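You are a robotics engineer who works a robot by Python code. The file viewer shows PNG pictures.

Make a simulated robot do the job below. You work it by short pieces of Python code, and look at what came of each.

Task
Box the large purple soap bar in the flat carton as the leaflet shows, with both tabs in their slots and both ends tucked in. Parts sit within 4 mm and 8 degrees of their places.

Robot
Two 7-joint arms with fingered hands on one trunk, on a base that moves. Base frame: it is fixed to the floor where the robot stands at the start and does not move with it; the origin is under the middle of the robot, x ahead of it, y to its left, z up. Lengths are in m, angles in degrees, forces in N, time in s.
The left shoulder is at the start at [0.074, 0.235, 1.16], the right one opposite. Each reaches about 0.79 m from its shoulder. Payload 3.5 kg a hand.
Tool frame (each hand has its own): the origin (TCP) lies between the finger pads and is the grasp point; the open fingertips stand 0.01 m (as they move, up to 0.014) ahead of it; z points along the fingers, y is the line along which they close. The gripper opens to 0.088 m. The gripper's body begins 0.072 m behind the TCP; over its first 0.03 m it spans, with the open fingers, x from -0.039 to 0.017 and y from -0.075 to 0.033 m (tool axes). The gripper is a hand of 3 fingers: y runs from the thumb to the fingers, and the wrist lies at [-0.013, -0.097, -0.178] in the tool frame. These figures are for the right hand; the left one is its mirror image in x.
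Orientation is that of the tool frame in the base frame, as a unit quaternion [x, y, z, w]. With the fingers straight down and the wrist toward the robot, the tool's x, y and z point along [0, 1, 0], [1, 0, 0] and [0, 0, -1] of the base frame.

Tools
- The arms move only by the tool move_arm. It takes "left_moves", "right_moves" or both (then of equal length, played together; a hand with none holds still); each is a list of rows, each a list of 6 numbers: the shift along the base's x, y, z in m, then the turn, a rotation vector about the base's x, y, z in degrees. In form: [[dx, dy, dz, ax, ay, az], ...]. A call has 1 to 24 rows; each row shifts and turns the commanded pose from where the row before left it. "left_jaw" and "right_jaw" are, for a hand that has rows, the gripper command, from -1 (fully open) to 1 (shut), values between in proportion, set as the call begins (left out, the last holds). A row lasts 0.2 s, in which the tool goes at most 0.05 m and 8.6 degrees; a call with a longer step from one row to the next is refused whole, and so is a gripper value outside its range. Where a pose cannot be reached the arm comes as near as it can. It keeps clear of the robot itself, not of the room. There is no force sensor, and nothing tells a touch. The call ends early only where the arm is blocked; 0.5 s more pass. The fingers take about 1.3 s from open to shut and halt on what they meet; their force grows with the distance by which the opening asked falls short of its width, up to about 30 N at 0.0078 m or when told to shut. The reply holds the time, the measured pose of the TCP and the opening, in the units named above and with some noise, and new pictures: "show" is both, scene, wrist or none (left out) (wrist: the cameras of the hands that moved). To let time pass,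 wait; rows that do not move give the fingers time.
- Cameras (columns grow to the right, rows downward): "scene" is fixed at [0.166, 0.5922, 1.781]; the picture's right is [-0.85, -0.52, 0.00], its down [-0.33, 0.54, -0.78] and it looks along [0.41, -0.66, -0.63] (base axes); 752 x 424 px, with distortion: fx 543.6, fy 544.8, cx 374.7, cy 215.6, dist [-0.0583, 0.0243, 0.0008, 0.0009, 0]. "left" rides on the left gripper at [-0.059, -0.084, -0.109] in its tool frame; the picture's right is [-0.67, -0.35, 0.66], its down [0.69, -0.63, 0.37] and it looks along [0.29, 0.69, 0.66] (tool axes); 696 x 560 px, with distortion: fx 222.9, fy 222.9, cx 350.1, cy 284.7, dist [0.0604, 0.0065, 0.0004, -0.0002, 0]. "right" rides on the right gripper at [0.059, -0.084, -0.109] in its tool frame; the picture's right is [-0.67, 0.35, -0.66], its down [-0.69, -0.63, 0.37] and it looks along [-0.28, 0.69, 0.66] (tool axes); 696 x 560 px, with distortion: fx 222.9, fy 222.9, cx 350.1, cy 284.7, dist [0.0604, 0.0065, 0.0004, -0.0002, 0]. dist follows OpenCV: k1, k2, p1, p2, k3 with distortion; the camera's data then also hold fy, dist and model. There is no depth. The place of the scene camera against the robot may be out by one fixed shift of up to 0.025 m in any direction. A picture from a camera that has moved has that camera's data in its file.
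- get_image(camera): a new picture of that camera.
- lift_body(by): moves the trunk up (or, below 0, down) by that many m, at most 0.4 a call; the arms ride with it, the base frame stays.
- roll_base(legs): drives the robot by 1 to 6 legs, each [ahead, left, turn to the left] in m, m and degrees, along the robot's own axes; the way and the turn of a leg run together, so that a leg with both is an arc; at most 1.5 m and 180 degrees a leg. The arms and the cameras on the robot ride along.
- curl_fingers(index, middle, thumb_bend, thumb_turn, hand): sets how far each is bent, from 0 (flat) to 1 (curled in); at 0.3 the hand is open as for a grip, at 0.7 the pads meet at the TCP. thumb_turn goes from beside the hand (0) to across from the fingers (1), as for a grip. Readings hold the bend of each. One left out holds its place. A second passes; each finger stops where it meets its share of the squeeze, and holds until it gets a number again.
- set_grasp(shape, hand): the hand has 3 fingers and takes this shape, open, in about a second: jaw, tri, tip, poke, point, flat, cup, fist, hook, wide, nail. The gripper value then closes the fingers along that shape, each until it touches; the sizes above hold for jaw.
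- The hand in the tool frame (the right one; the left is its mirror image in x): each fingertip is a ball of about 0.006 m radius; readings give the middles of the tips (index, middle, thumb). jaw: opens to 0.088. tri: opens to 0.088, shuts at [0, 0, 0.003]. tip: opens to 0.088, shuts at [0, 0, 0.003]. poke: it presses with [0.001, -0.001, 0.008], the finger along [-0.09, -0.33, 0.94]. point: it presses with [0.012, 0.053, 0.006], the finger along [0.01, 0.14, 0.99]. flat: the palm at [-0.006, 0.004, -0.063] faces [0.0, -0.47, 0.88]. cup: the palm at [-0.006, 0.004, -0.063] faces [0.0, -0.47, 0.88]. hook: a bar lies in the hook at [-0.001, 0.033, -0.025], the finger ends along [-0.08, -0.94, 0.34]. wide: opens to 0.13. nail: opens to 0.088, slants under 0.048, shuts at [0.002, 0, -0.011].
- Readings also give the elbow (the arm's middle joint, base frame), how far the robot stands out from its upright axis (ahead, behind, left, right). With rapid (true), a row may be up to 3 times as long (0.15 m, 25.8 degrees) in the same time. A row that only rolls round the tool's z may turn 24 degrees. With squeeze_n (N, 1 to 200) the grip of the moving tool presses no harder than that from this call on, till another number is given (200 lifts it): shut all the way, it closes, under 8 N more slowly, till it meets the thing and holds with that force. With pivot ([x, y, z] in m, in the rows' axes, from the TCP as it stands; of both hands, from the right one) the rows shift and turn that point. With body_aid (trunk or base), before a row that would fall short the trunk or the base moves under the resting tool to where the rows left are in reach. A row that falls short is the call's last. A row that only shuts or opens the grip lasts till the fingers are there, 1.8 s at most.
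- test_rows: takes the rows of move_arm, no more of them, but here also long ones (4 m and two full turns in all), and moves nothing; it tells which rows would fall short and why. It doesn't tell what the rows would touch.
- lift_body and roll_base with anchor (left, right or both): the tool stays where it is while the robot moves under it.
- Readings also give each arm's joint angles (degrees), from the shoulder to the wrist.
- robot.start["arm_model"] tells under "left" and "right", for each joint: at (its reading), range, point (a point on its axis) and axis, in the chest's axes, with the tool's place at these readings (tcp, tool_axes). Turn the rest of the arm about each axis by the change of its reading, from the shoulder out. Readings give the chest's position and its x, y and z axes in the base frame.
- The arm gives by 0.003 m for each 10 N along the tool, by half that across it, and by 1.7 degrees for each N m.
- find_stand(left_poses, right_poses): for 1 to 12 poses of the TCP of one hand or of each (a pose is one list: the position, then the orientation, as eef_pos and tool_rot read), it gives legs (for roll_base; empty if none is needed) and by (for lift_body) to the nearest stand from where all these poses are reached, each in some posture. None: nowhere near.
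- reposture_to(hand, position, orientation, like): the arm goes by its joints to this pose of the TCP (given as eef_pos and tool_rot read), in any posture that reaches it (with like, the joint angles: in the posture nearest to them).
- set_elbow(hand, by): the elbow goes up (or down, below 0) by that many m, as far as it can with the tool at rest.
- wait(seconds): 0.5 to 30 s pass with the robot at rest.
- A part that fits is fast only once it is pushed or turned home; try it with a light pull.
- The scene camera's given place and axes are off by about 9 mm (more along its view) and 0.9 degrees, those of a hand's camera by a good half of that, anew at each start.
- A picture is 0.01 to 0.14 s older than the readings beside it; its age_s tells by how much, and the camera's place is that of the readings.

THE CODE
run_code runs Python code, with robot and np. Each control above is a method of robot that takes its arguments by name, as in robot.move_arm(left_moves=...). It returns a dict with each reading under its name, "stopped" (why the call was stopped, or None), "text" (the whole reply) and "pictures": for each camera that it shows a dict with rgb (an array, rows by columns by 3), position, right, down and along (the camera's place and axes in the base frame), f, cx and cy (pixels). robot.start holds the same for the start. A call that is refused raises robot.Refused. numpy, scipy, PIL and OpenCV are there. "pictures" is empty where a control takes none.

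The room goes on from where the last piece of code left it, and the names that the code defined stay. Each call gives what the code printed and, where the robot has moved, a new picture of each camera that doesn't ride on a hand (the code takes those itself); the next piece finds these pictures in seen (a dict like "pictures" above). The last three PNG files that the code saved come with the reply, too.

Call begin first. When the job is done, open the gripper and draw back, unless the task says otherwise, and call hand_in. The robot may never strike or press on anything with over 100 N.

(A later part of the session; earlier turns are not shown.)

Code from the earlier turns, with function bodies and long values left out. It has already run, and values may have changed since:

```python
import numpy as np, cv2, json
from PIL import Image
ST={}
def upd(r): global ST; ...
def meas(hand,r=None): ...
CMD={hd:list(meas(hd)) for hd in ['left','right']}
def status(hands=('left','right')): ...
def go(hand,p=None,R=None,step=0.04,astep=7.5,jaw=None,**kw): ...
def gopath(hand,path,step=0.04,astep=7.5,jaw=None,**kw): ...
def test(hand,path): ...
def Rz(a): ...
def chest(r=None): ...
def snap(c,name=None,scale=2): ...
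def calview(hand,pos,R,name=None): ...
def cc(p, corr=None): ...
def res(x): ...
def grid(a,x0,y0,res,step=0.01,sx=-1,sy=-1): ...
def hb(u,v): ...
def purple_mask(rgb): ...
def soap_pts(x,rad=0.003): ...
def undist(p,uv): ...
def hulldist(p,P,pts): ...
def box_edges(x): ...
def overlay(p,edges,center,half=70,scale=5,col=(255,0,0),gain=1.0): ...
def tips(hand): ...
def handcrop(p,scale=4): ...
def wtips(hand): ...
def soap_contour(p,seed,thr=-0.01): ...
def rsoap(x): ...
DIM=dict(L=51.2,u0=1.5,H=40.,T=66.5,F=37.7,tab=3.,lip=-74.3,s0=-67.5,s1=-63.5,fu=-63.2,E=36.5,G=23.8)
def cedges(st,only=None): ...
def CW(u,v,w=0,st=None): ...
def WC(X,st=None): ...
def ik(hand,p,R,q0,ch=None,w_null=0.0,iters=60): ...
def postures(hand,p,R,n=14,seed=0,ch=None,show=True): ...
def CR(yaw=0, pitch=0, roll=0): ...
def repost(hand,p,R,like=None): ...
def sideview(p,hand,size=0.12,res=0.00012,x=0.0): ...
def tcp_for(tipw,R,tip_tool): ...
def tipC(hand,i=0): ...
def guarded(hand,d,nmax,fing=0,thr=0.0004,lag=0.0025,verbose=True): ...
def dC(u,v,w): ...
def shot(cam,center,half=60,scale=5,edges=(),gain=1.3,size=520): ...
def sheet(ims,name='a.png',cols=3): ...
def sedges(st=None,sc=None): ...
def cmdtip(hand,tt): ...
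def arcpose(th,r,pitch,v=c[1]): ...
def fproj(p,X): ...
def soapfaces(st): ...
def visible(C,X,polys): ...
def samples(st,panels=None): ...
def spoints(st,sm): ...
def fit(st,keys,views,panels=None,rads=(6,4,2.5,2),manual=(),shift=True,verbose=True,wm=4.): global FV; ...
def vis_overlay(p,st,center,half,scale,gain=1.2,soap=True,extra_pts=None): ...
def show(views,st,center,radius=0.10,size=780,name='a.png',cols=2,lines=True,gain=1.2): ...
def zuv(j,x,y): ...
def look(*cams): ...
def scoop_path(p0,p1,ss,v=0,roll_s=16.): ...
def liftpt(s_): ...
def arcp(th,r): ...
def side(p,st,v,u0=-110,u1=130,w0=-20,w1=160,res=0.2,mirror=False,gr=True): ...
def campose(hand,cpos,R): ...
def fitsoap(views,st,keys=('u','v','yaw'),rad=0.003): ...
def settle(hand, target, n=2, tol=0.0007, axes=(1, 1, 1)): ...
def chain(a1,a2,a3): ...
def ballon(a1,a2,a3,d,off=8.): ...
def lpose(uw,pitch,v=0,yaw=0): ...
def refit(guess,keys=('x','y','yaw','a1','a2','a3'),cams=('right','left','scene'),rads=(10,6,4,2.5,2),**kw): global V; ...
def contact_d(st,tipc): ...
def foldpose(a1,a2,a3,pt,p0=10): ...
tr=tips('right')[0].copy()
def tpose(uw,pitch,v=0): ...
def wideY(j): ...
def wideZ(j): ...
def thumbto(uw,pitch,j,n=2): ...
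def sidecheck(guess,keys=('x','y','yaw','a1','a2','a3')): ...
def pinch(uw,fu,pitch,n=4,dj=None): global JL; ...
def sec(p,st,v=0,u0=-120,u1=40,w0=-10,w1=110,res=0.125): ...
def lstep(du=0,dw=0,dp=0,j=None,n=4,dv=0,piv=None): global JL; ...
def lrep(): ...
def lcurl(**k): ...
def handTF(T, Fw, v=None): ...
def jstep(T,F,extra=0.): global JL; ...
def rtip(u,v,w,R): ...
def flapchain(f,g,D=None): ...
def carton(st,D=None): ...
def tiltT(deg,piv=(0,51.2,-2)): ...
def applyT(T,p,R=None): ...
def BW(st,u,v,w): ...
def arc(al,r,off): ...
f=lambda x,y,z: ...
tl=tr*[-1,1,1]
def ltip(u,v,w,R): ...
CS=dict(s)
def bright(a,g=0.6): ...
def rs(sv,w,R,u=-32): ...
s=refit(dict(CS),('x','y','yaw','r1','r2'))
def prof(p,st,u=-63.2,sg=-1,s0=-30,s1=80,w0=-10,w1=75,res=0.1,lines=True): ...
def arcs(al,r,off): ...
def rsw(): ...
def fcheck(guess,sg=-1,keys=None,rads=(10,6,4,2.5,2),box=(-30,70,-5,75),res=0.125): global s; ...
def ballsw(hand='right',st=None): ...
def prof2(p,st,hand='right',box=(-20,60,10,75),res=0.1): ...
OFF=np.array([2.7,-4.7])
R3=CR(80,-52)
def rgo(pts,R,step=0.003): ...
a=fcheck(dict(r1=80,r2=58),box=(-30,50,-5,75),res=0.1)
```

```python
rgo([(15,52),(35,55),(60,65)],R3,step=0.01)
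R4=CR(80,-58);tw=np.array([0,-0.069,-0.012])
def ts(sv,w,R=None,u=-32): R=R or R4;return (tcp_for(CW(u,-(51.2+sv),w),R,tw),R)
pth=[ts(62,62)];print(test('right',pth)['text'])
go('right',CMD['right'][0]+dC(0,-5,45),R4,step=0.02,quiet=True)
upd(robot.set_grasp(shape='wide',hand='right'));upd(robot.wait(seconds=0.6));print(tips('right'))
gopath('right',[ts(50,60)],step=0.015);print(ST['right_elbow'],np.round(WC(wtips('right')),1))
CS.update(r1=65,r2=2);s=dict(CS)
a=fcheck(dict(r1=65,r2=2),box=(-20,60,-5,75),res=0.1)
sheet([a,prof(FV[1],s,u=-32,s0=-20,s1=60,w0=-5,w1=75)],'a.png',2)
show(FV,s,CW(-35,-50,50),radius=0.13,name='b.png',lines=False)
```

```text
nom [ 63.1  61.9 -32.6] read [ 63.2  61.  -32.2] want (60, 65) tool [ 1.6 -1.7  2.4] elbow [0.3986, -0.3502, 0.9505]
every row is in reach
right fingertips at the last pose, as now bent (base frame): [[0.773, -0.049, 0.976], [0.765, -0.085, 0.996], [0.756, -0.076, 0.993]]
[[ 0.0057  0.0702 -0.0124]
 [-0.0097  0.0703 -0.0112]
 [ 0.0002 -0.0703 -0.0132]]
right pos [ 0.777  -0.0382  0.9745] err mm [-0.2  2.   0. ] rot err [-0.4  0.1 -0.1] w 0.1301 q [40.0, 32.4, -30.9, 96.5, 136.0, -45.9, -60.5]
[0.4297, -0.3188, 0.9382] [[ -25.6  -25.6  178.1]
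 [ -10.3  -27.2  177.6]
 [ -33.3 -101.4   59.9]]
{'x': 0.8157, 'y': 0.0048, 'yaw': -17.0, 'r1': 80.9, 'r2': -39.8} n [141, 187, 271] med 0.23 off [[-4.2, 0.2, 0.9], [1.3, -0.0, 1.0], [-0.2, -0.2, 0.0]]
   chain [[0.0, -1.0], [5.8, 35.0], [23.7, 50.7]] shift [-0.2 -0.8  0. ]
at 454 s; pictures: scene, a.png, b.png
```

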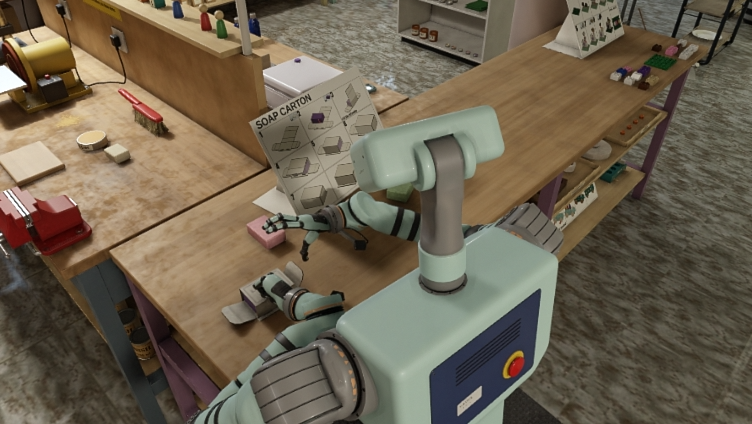

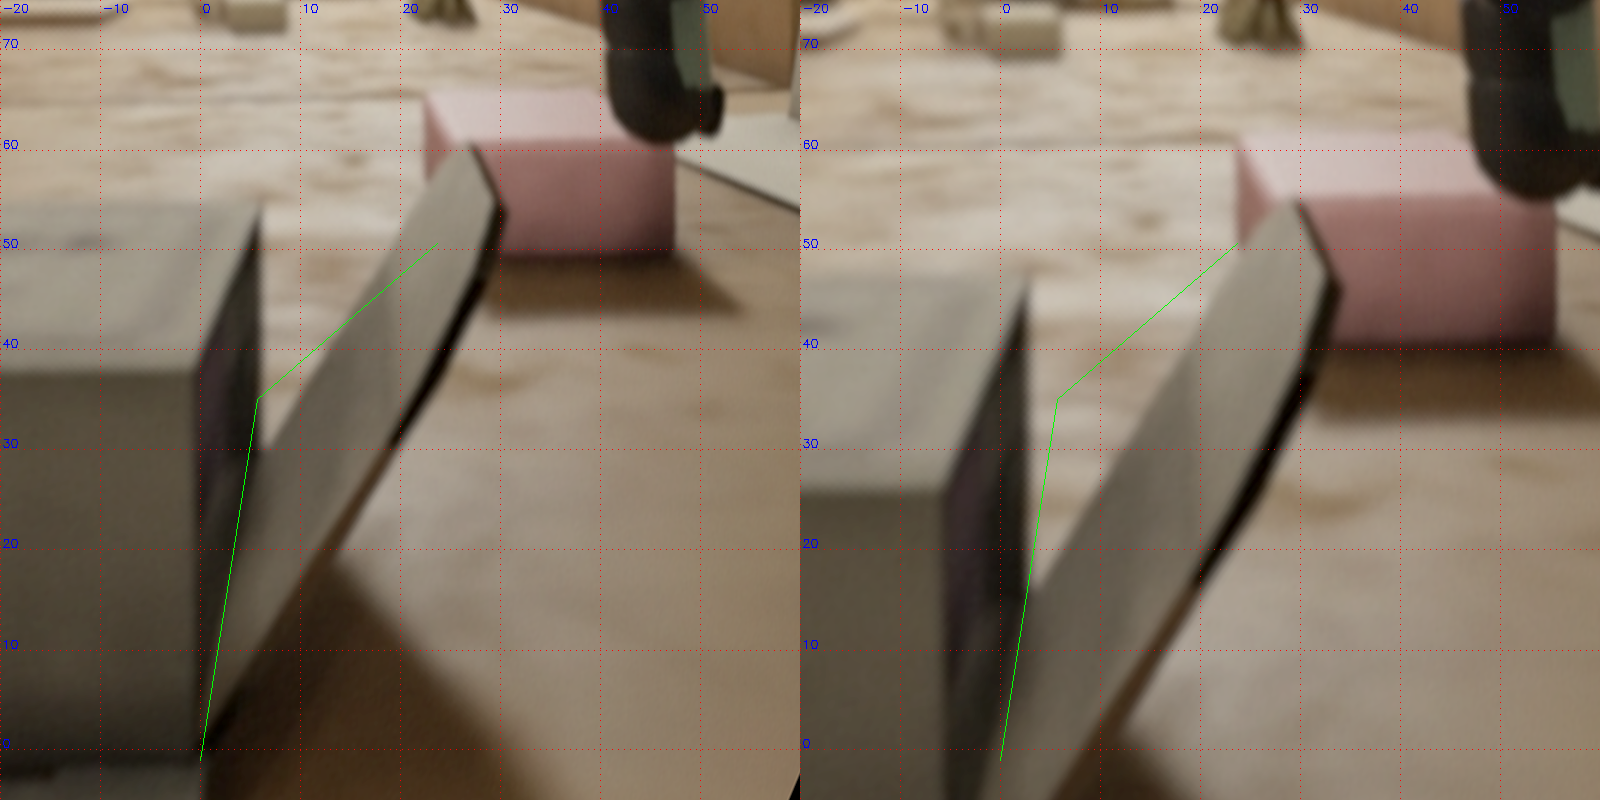

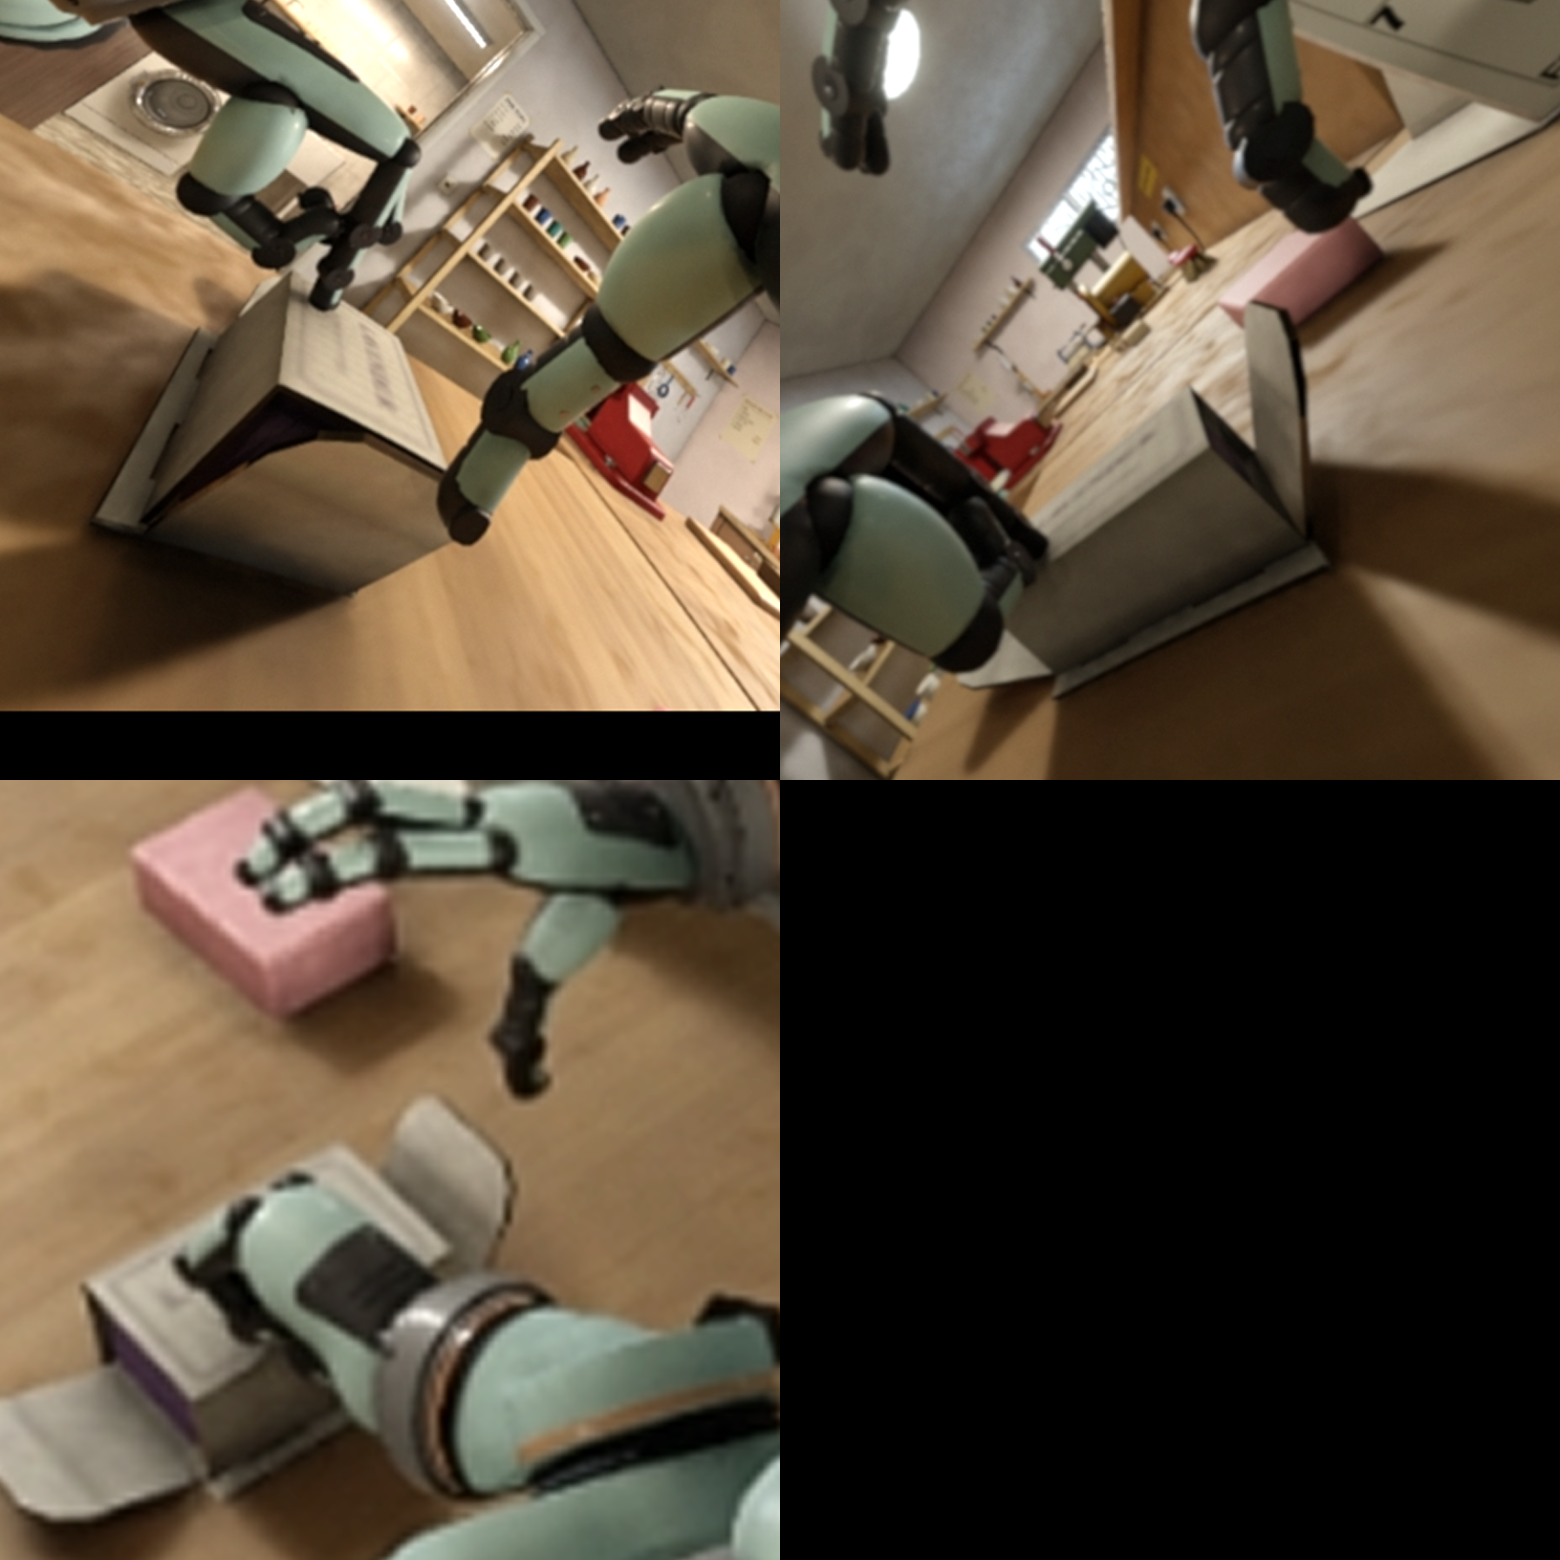

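```python
TOFF=np.array([-3.5,-1.0])
def tsw(hand='right'):
    q=WC(wtips(hand)[2]);return np.round([abs(q[1])-51.2,q[2],q[0]],1)
def tgo(pts,R=None,step=0.003):
    gopath('right',[ts(*(np.array(q)+TOFF),R) for q in pts],step=step,astep=2,quiet=True)
    print('read',tsw(),'want',pts[-1],'tool',np.round(np.array(tips('right')[2])*1000,1),'lag',np.round(WC(CMD['right'][0])-WC(meas('right')[0]),1),'elbow',ST['right_elbow'])
def two(guess,sg=-1,box=(-30,50,-5,75),keys=None):
    a=fcheck(guess,sg=sg,box=box,res=0.1,rads=(6,4,2.5,2),keys=keys)
    b=prof(FV[1] if sg<0 else FV[0],s,u=-32,sg=sg,s0=box[0],s1=box[1],w0=box[2],w1=box[3])
    P=lambda x,y:(int((x-box[0])/0.1),int((box[3]-y)/0.1))
    cv2.rectangle(b,P(-20,39),P(-0.4,37),(255,255,0),1);cv2.rectangle(b,P(-20,30.5),P(-5.7,0),(255,0,255),1)
    sheet([a,b],'a.png',2)
    show(FV[:2],s,CW(-35,sg*55,30),radius=0.07,name='b.png',lines=False,gain=1.5)
s=dict(CS)
tgo([(42,44)],step=0.008)
tgo([(35,43),(21,51),(12,54.5),(5.2,55.5)],step=0.005)
tgo([(0.1,53.1),(-0.4,50)])
two(dict(r1=80,r2=58))
```

```text
read [ 40.6  43.3 -32.3] want (42, 44) tool [  0.2 -70.3 -13.2] lag [-0.2  0.  -0.4] elbow [0.4309, -0.3104, 0.9322]
read [  4.6  54.9 -33.4] want (5.2, 55.5) tool [  0.5 -70.2 -14.4] lag [ 0.5 -0.1  0.3] elbow [0.451, -0.2992, 0.9366]
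read [  0.2  53.  -32.6] want (-0.4, 50) tool [  0.  -70.5 -12.9] lag [ 0.3  1.7 -4. ] elbow [0.4531, -0.2923, 0.9355]
{'x': 0.8178, 'y': 0.0061, 'yaw': -16.2, 'r1': 88.0, 'r2': 27.5} n [109, 159, 286] med 0.26 off [[-2.1, 0.4, 2.4], [3.1, 0.0, 0.9], [0.1, -0.4, 0.3]]
   chain [[0.0, -1.0], [1.3, 35.5], [-9.0, 57.0]] shift [1.4 1.  0. ]
at 459 s; pictures: scene, a.png, b.png
```

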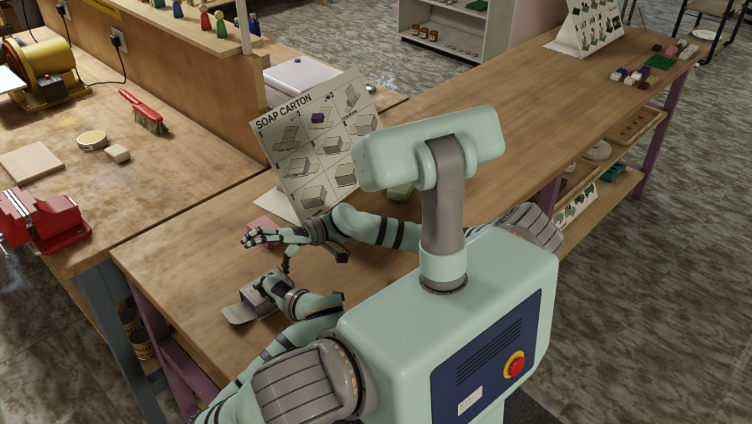

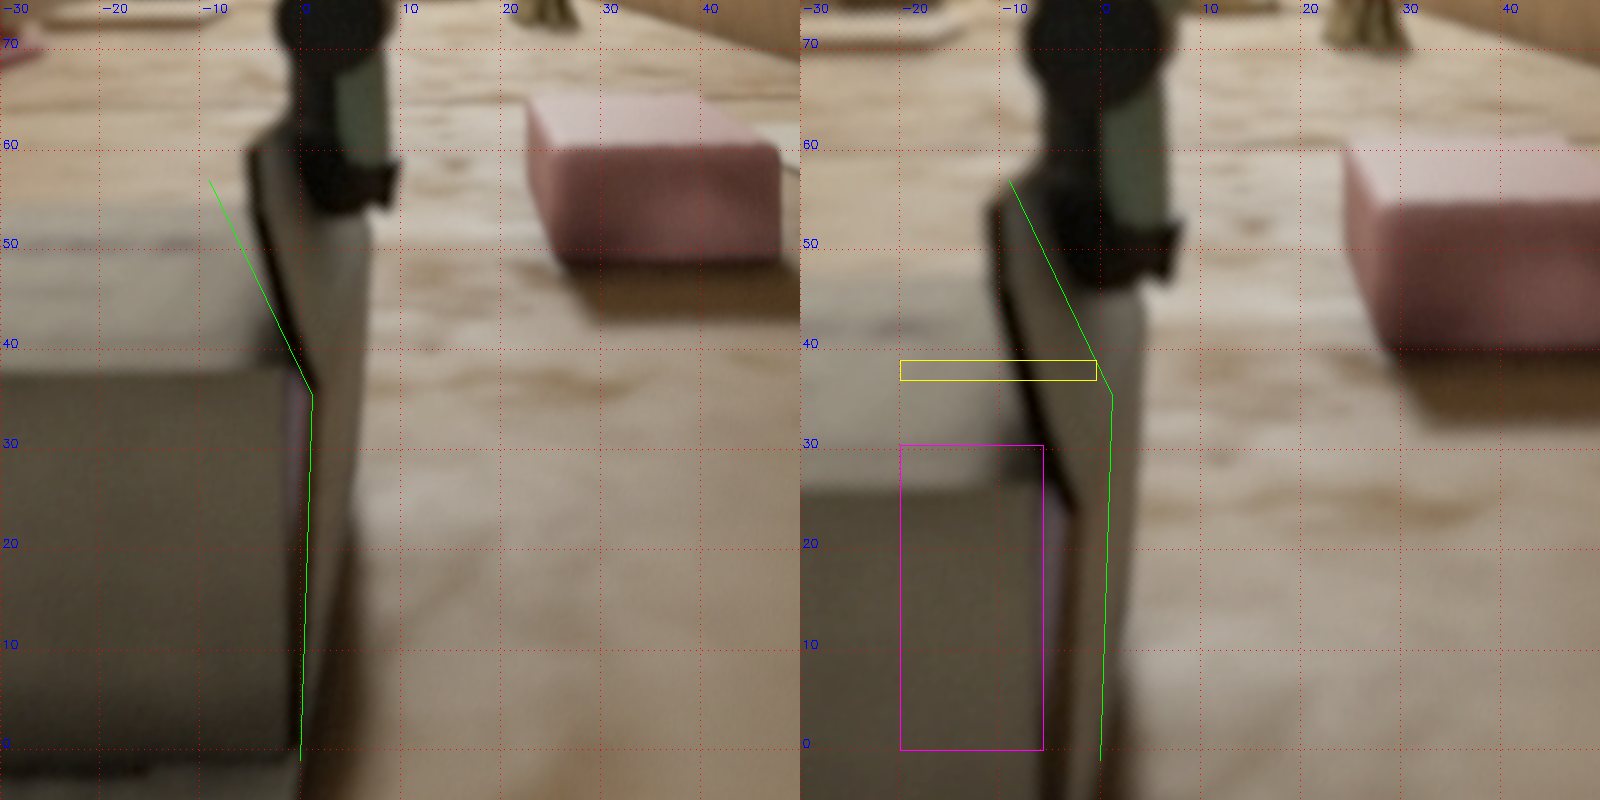

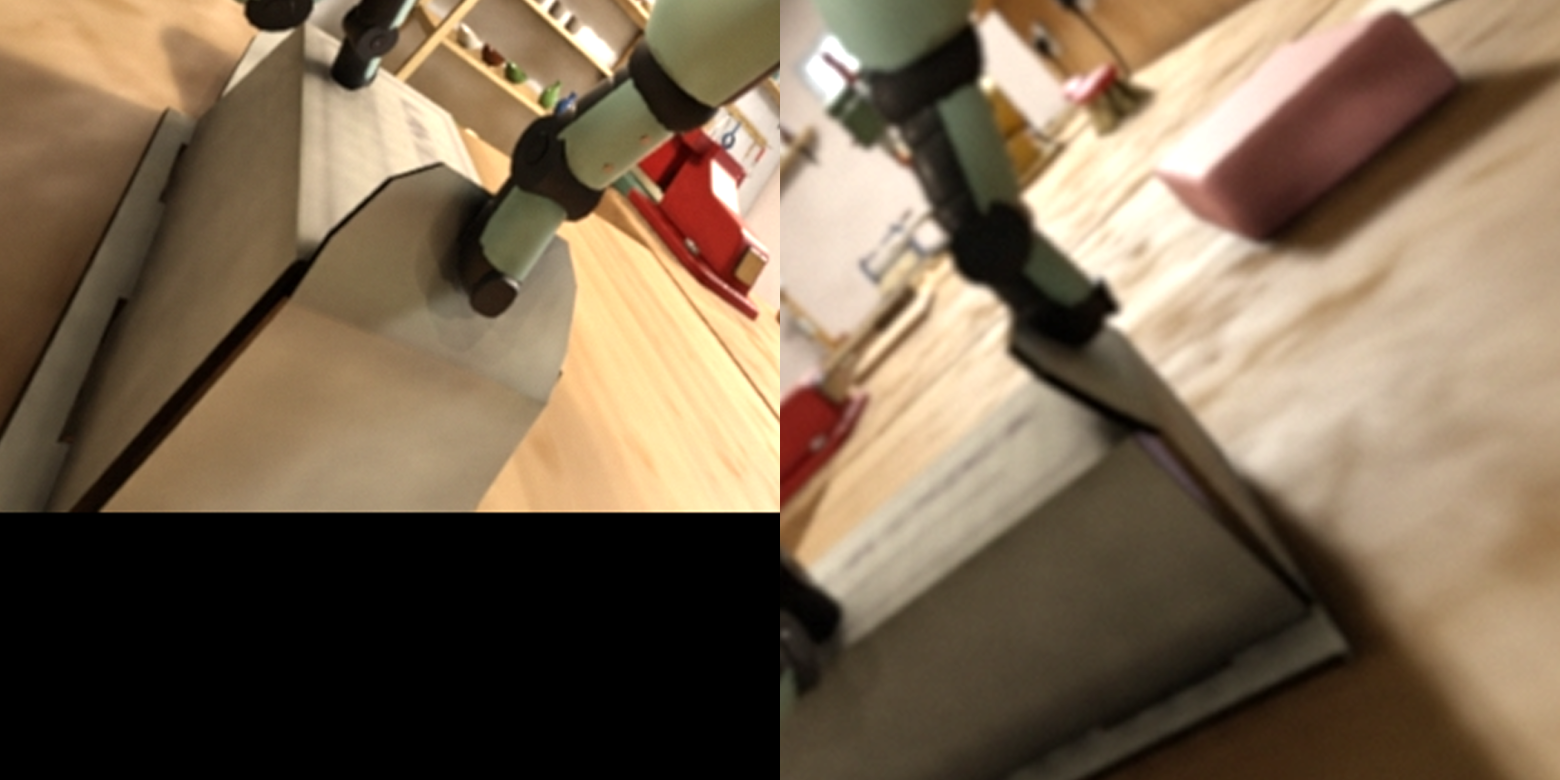

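```python
print(CS)
status()
```

```text
{'x': 0.8161799699152844, 'y': 0.005549798046022318, 'z': 0.8623, 'yaw': -17.045040270951453, 'a1': 90.3, 'a2': 91, 'a3': 88, 'l1': 16.75761211064513, 'l2': 8.396697538887985, 'r1': 65, 'r2': 2}
left pos [0.7712 0.0429 0.9063] err mm [ 0.4 -0.9  0.9] rot err [-0.4  0.3  0.3] w 0.0 q [38.0, 27.0, -60.8, 126.4, 10.5, -131.0, 121.0]
right pos [0.7922 0.0098 0.9675] err mm [-0.8 -1.5  4. ] rot err [-0.9  0.2 -0.1] w 0.1298 q [43.6, 26.9, -36.3, 93.2, 130.7, -40.2, -61.7]
at 459 s; pictures: none, as the robot has not moved
```

```python
two(dict(r1=88,r2=27))
print(s, tsw(), TOFF, DIM)
```

```text
{'x': 0.8185, 'y': 0.0058, 'yaw': -16.2, 'r1': 89.1, 'r2': 24.1} n [116, 183, 288] med 0.26 off [[-0.5, 1.6, 2.0], [4.2, 0.0, 0.7], [0.2, -0.4, 0.9]]
   chain [[0.0, -1.0], [0.6, 35.5], [-8.8, 57.4]] shift [2.2 1.  0. ]
{'x': 0.8185253498864091, 'y': 0.005834950590850196, 'z': 0.8623, 'yaw': -16.15607184812162, 'a1': 90.3, 'a2': 91, 'a3': 88, 'l1': 16.75761211064513, 'l2': 8.396697538887985, 'r1': 89.1063285838407, 'r2': 24.09883188126599} [  0.2  53.  -32.6] [-3.5 -1. ] {'L': 51.2, 'u0': 1.5, 'H': 40.0, 'T': 66.5, 'F': 37.7, 'tab': 3.0, 'lip': -74.3, 's0': -67.5, 's1': -63.5, 'fu': -63.2, 'E': 36.5, 'G': 23.8, 'th': 2.0, 'hs': 0.0, 'hw': -1.0}
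at 459 s; pictures: a.png, b.png
```

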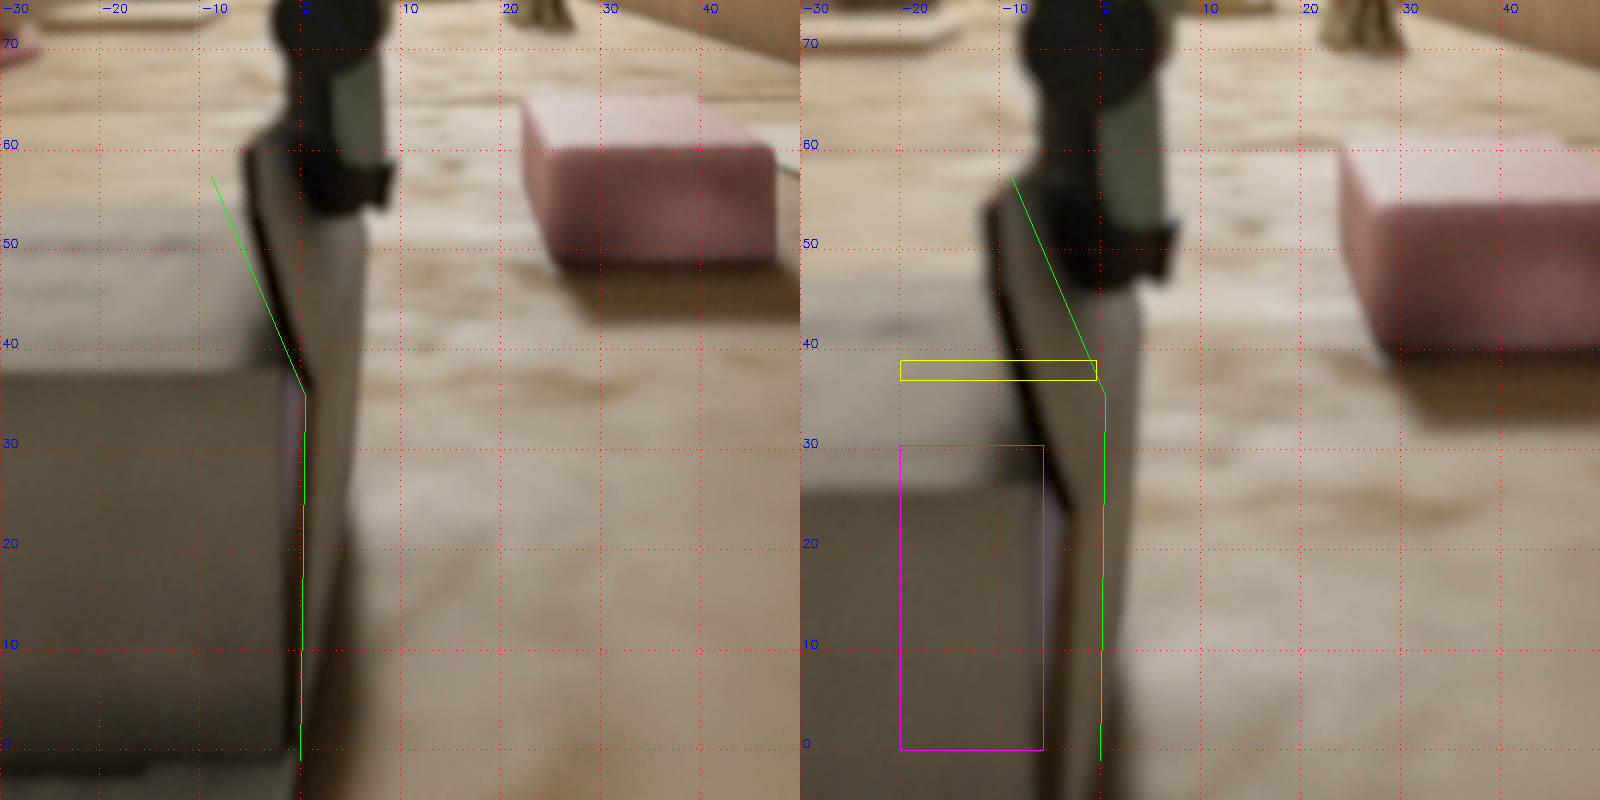

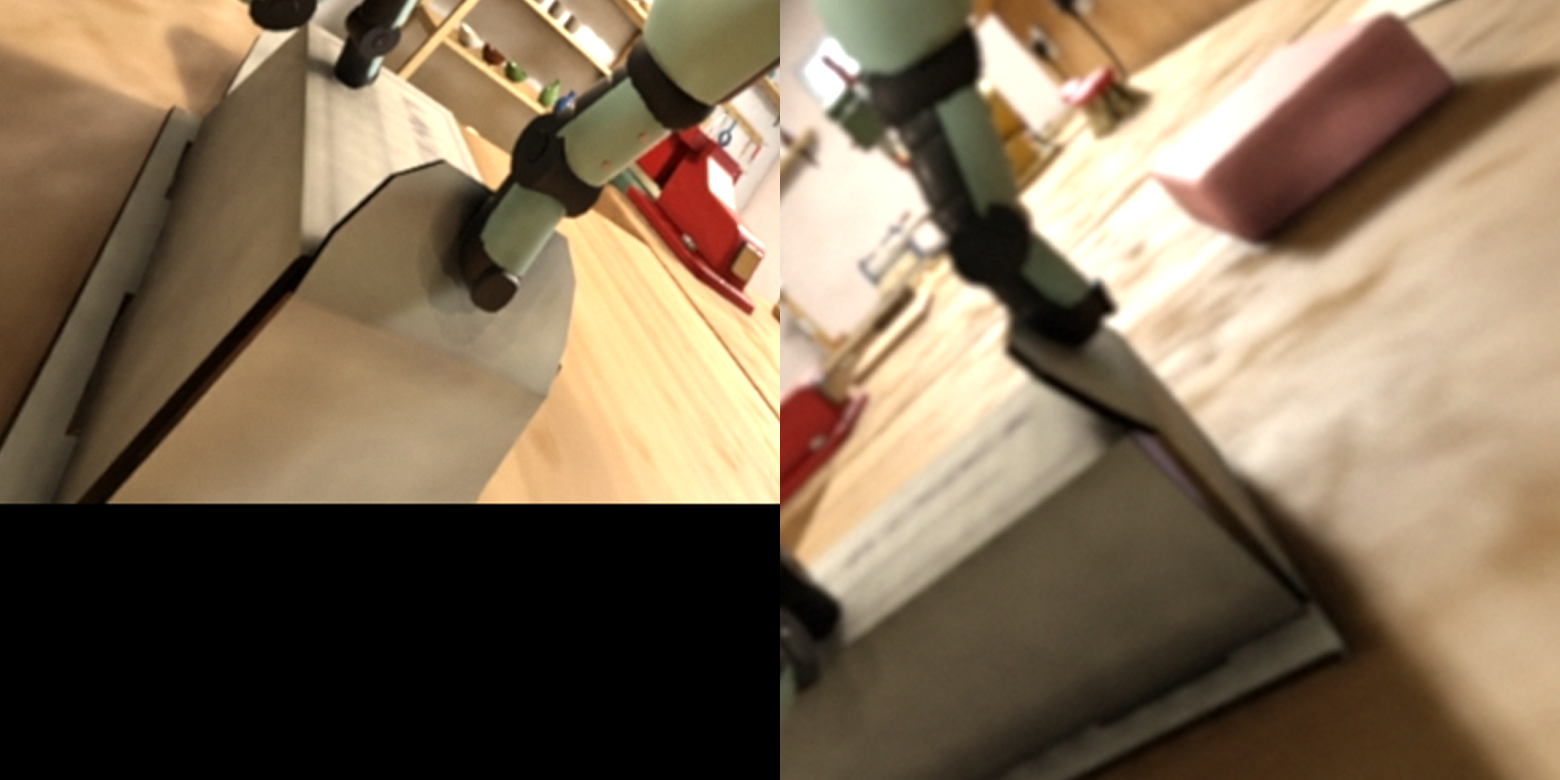

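```python
CS.update(x=0.8180,y=0.0059,yaw=-16.3)
def tcmd(hand='right'):
    p,R=CMD[hand];t=np.array(tw)*([1,1,1] if hand=='right' else [-1,1,1]);q=WC(p+R.apply(t));return np.round([abs(q[1])-51.2,q[2],q[0]],1)
def tmove(steps,hand='right',step=0.002):
    sg=-1 if hand=='right' else 1
    p,R=CMD[hand];pts=[]
    for ds,dw in steps:
        p=p+Rz(CS['yaw']).apply([0,sg*ds/1000,dw/1000]);pts.append((p,R))
    gopath(hand,pts,step=step,astep=2,quiet=True)
    print('cmd',tcmd(hand),'read',tsw(hand),'tool',np.round(np.array(tips(hand)[2])*1000,1),'lag',np.round(WC(CMD[hand][0])-WC(meas(hand)[0]),1),'elbow',ST[hand+'_elbow'])
print(tcmd(),tsw())
p,R=CMD['left'];go('left',p+[0,0,-0.002],R,step=0.002)
tmove([(2,4)])
tmove([(4,1)])
tmove([(0,4)])
two(dict(r1=86,r2=15))
```

```text
[ -3.5  49.  -34.3] [  0.6  53.  -34.9]
left pos [0.7689 0.041  0.9051] err mm [-1.9 -2.8  1.7] rot err [-0.6  0.3  0.3] w 0.0 q [37.9, 27.1, -61.0, 126.4, 10.3, -130.9, 121.1]
cmd [ -1.5  53.  -34.3] read [  0.2  54.2 -36.6] tool [  0.9 -71.3 -13.4] lag [ 1.3 -1.1 -1.9] elbow [0.4561, -0.2957, 0.9393]
cmd [  2.5  54.  -34.3] read [  4.2  54.2 -36.2] tool [  0.9 -71.3 -13.4] lag [ 0.7 -1.  -1. ] elbow [0.4516, -0.2976, 0.938]
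cmd [  2.5  58.  -34.3] read [  5.2  57.7 -34.4] tool [ -0.1 -71.3 -13.9] lag [-0.3 -0.4 -0.3] elbow [0.4509, -0.2988, 0.9371]
{'x': 0.8179, 'y': 0.0064, 'yaw': -16.2, 'r1': 88.5, 'r2': 9.6} n [108, 193, 281] med 0.25 off [[-2.1, 0.1, 4.3], [2.6, 0.3, 0.5], [0.0, -0.4, 0.3]]
   chain [[0.0, -1.0], [1.0, 35.5], [-2.4, 59.1]] shift [-0.3  0.4  0. ]
at 463 s; pictures: scene, a.png, b.png
```

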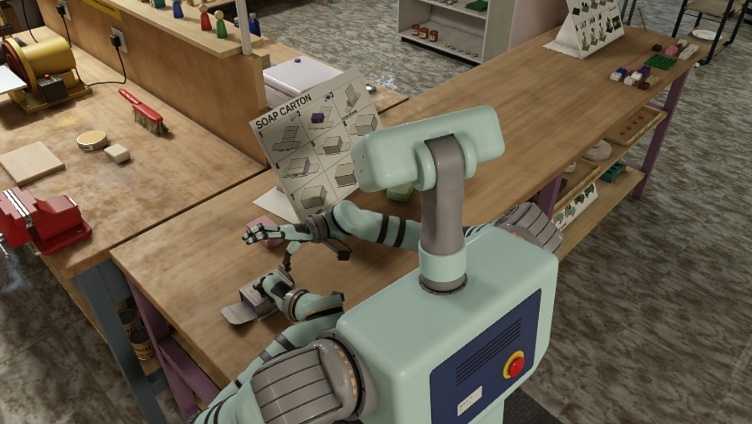

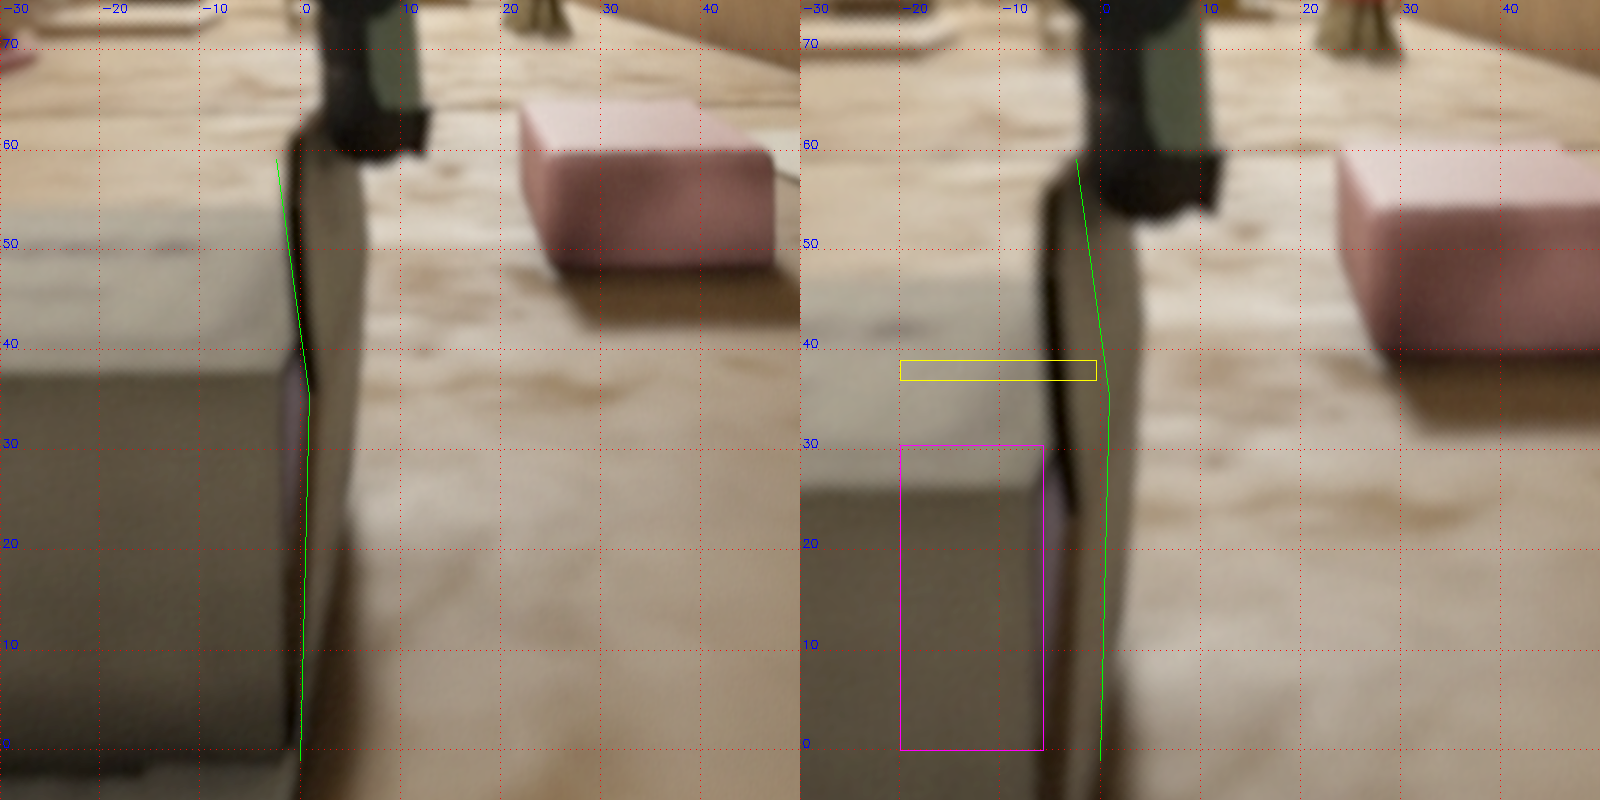

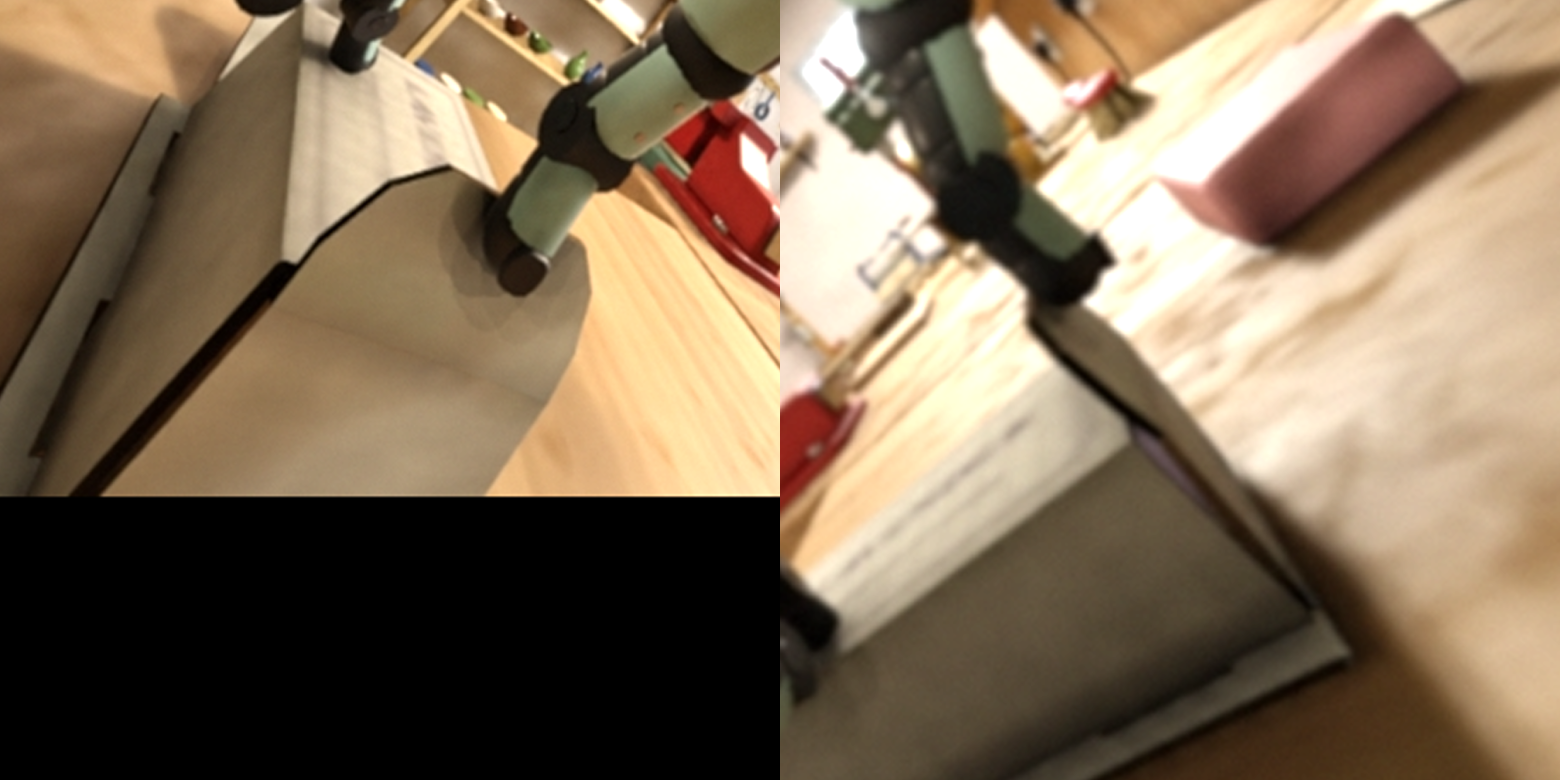

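```python
from scipy.optimize import brentq
def seesaw(th,d0=21.5,th0=8,F=(-0.4,38.5),rb=6.3):
    t=np.radians(th);e=np.array([-np.sin(t),np.cos(t)]);n=np.array([np.cos(t),np.sin(t)])
    Bf=lambda f:np.array([36.5*np.cos(np.radians(f)),-1+36.5*np.sin(np.radians(f))])
    f=brentq(lambda f:(Bf(f)-F)@n-1,30 if th<60 else 40,95) if (Bf(40)-F)@n-1>0 or th<60 else None
    return f
for th in (8,16,24,32,40,48,54,58,60,62,64):
    t=np.radians(th);e=np.array([-np.sin(t),np.cos(t)]);n=np.array([np.cos(t),np.sin(t)])
    fs=np.arange(95,30,-0.1);B=np.c_[36.5*np.cos(np.radians(fs)),-1+36.5*np.sin(np.radians(fs))]
    g=(B-[-0.4,38.5])@n-1
    i=np.argmax(g>0) if (g>0).any() else None
    if i is None: print(th,'none');continue
    d=21.5-6.3*np.radians(th-8)
    print(th,'phi',round(fs[i],1),'psi',round(90+th-fs[i],1),'df',np.round((np.array([-0.4,38.5])-B[i])@e,1),'d',round(d,1),'ball',np.round(B[i]+d*e+7.3*n,1),'tip',np.round(B[i]+23.8*e,1))
tmove([(-4,-0.3),(-4,-1)])
tmove([(-3,-1.5)])
two(dict(r1=86,r2=35))
```

```text
8 phi 88.3 psi 9.7 df 3.2 d 21.5 ball [ 5.3 57.8] tip [-2.2 59.1]
16 phi 87.6 psi 18.4 df 3.4 d 20.6 ball [ 2.9 57.3] tip [-5.  58.3]
24 phi 86.7 psi 27.3 df 3.8 d 19.7 ball [ 0.7 56.4] tip [-7.6 57.2]
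32 phi 85.7 psi 36.3 df 4.3 d 18.9 ball [-1.1 55.3] tip [-9.9 55.6]
40 phi 84.3 psi 45.7 df 5.0 d 18.0 ball [-2.3 53.8] tip [-11.7  53.6]
48 phi 82.4 psi 55.6 df 6.1 d 17.1 ball [-3. 52.] tip [-12.9  51.1]
54 phi 80.3 psi 63.7 df 7.4 d 16.4 ball [-2.9 50.5] tip [-13.1  49. ]
58 phi 78.0 psi 70.0 df 8.8 d 16.0 ball [-2.1 49.4] tip [-12.6  47.3]
60 phi 76.4 psi 73.6 df 9.8 d 15.8 ball [-1.4 48.7] tip [-12.   46.4]
62 phi 74.1 psi 77.9 df 11.2 d 15.6 ball [-0.3 47.9] tip [-11.   45.3]
64 phi 69.5 psi 84.5 df 14.2 d 15.3 ball [ 2.2 46.5] tip [-8.6 43.6]
cmd [ -5.5  56.7 -34.3] read [ -3.2  56.5 -36.4] tool [  0.1 -71.1 -12.2] lag [ 1.7  0.4 -0.9] elbow [0.4542, -0.298, 0.9366]
cmd [ -8.5  55.2 -34.3] read [ -4.1  55.5 -35.1] tool [  0.2 -70.9 -13.2] lag [ 0.1  1.6 -0.5] elbow [0.4551, -0.2951, 0.9363]
{'x': 0.8182, 'y': 0.0063, 'yaw': -16.1, 'r1': 88.0, 'r2': 28.5} n [112, 185, 276] med 0.24 off [[-0.4, 1.8, 2.2], [3.1, 0.1, 0.4], [0.1, -0.5, 0.5]]
   chain [[0.0, -1.0], [1.3, 35.5], [-9.4, 56.8]] shift [0.1 0.4 0. ]
at 466 s; pictures: scene, a.png, b.png
```

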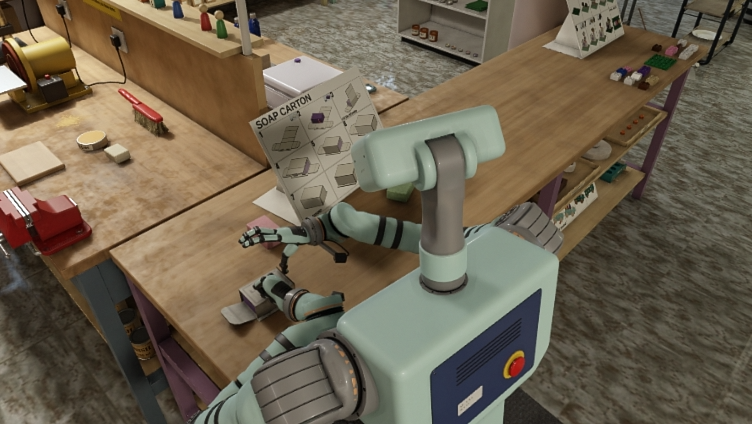

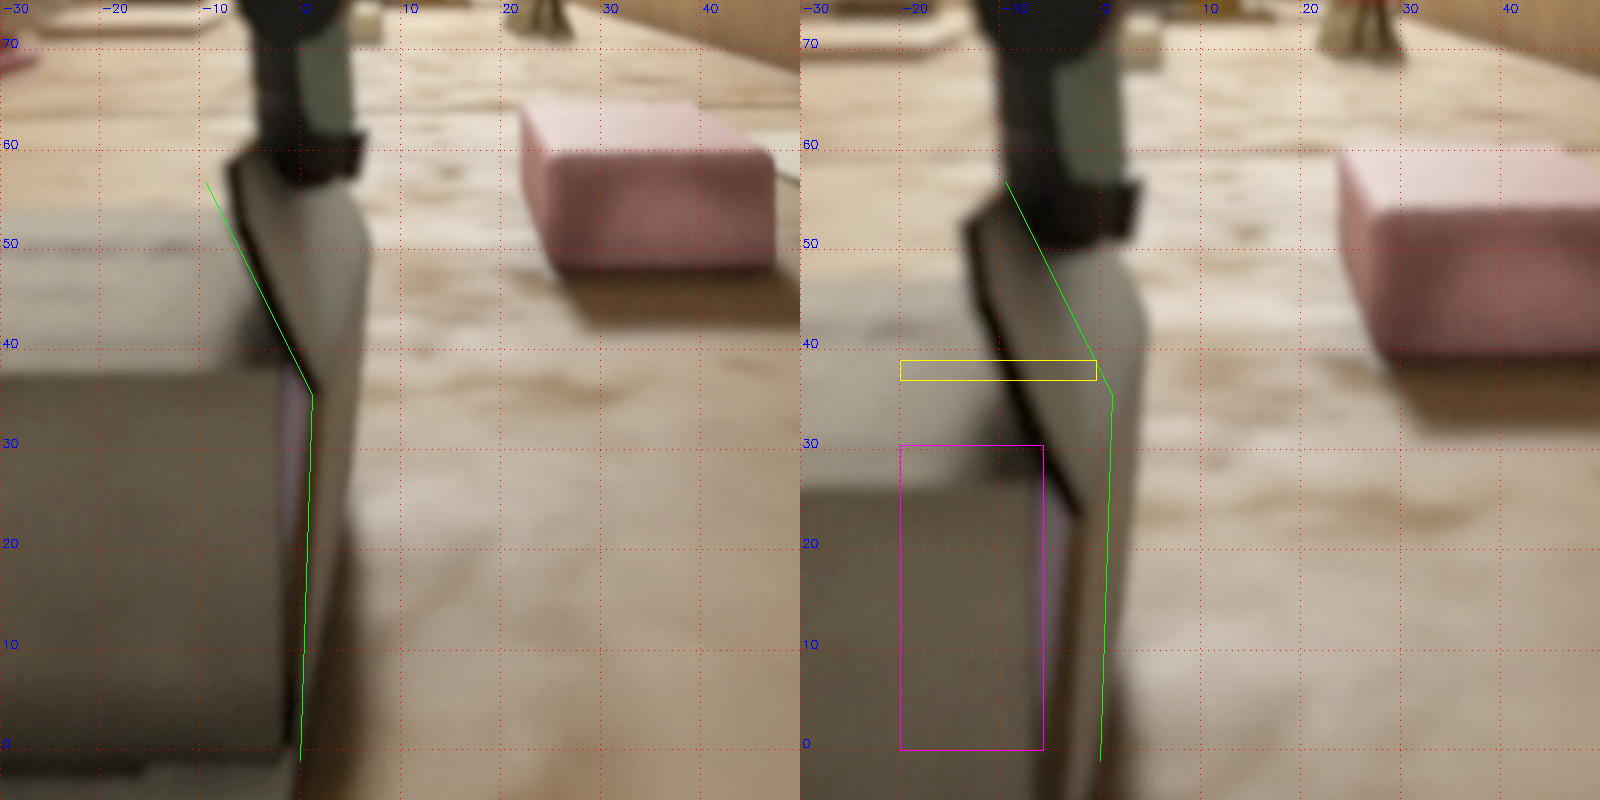

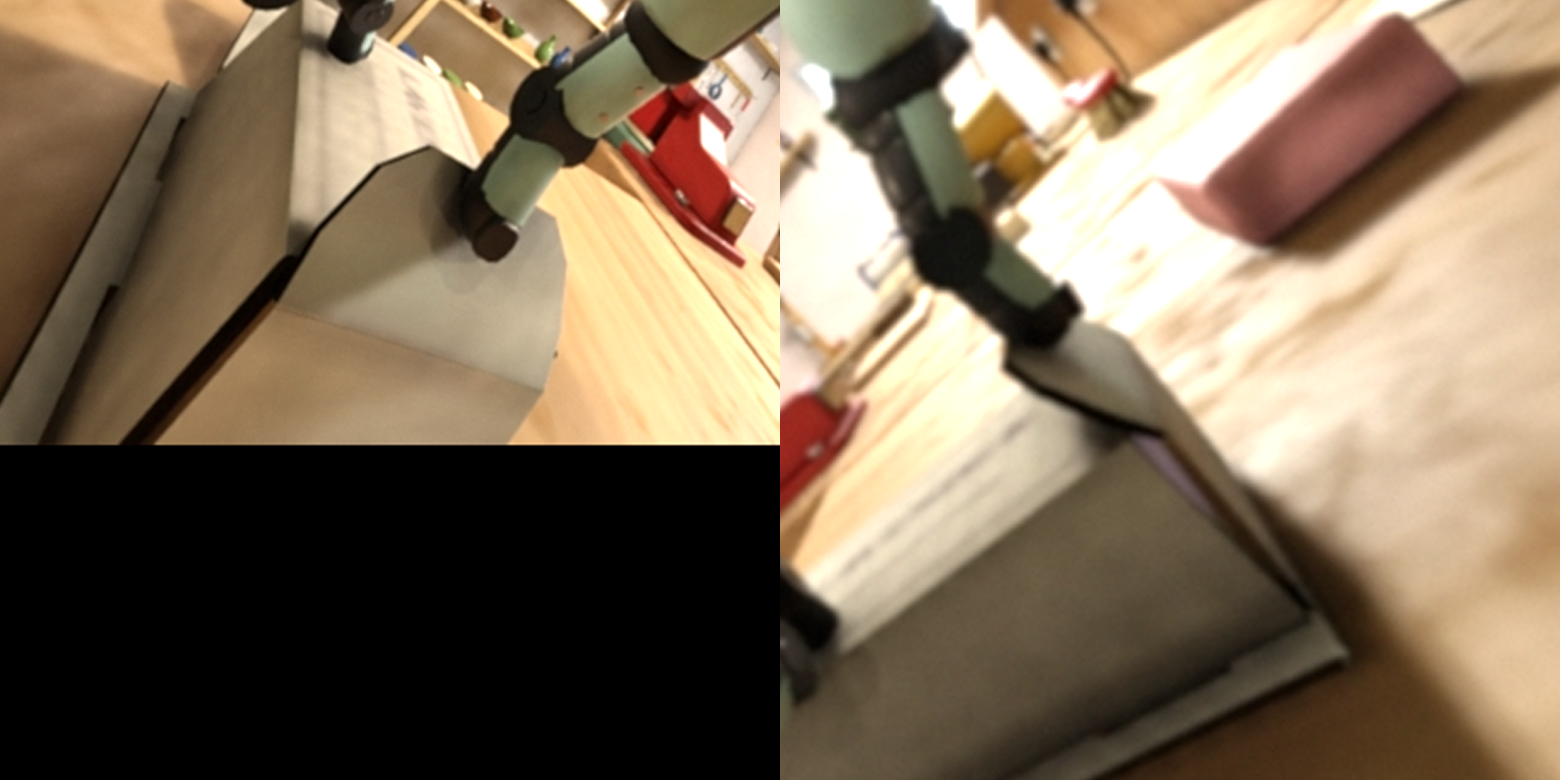

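```python
tmove([(-2,-2.5),(-1,-3)])
two(dict(r1=85,r2=42))
```

```text
cmd [-11.5  49.7 -34.3] read [ -4.9  53.4 -35.1] tool [  0.2 -70.5 -13. ] lag [ 0.2  3.7 -3.2] elbow [0.4573, -0.2911, 0.9399]
{'x': 0.819, 'y': 0.0056, 'yaw': -16.3, 'r1': 84.7, 'r2': 44.1} n [143, 196, 260] med 0.25 off [[-0.2, 0.3, 1.0], [3.9, -0.0, 0.8], [0.0, -0.3, 2.1]]
   chain [[0.0, -1.0], [3.4, 35.3], [-11.6, 53.9]] shift [ 1.1 -0.   0. ]
at 467 s; pictures: scene, a.png, b.png
```

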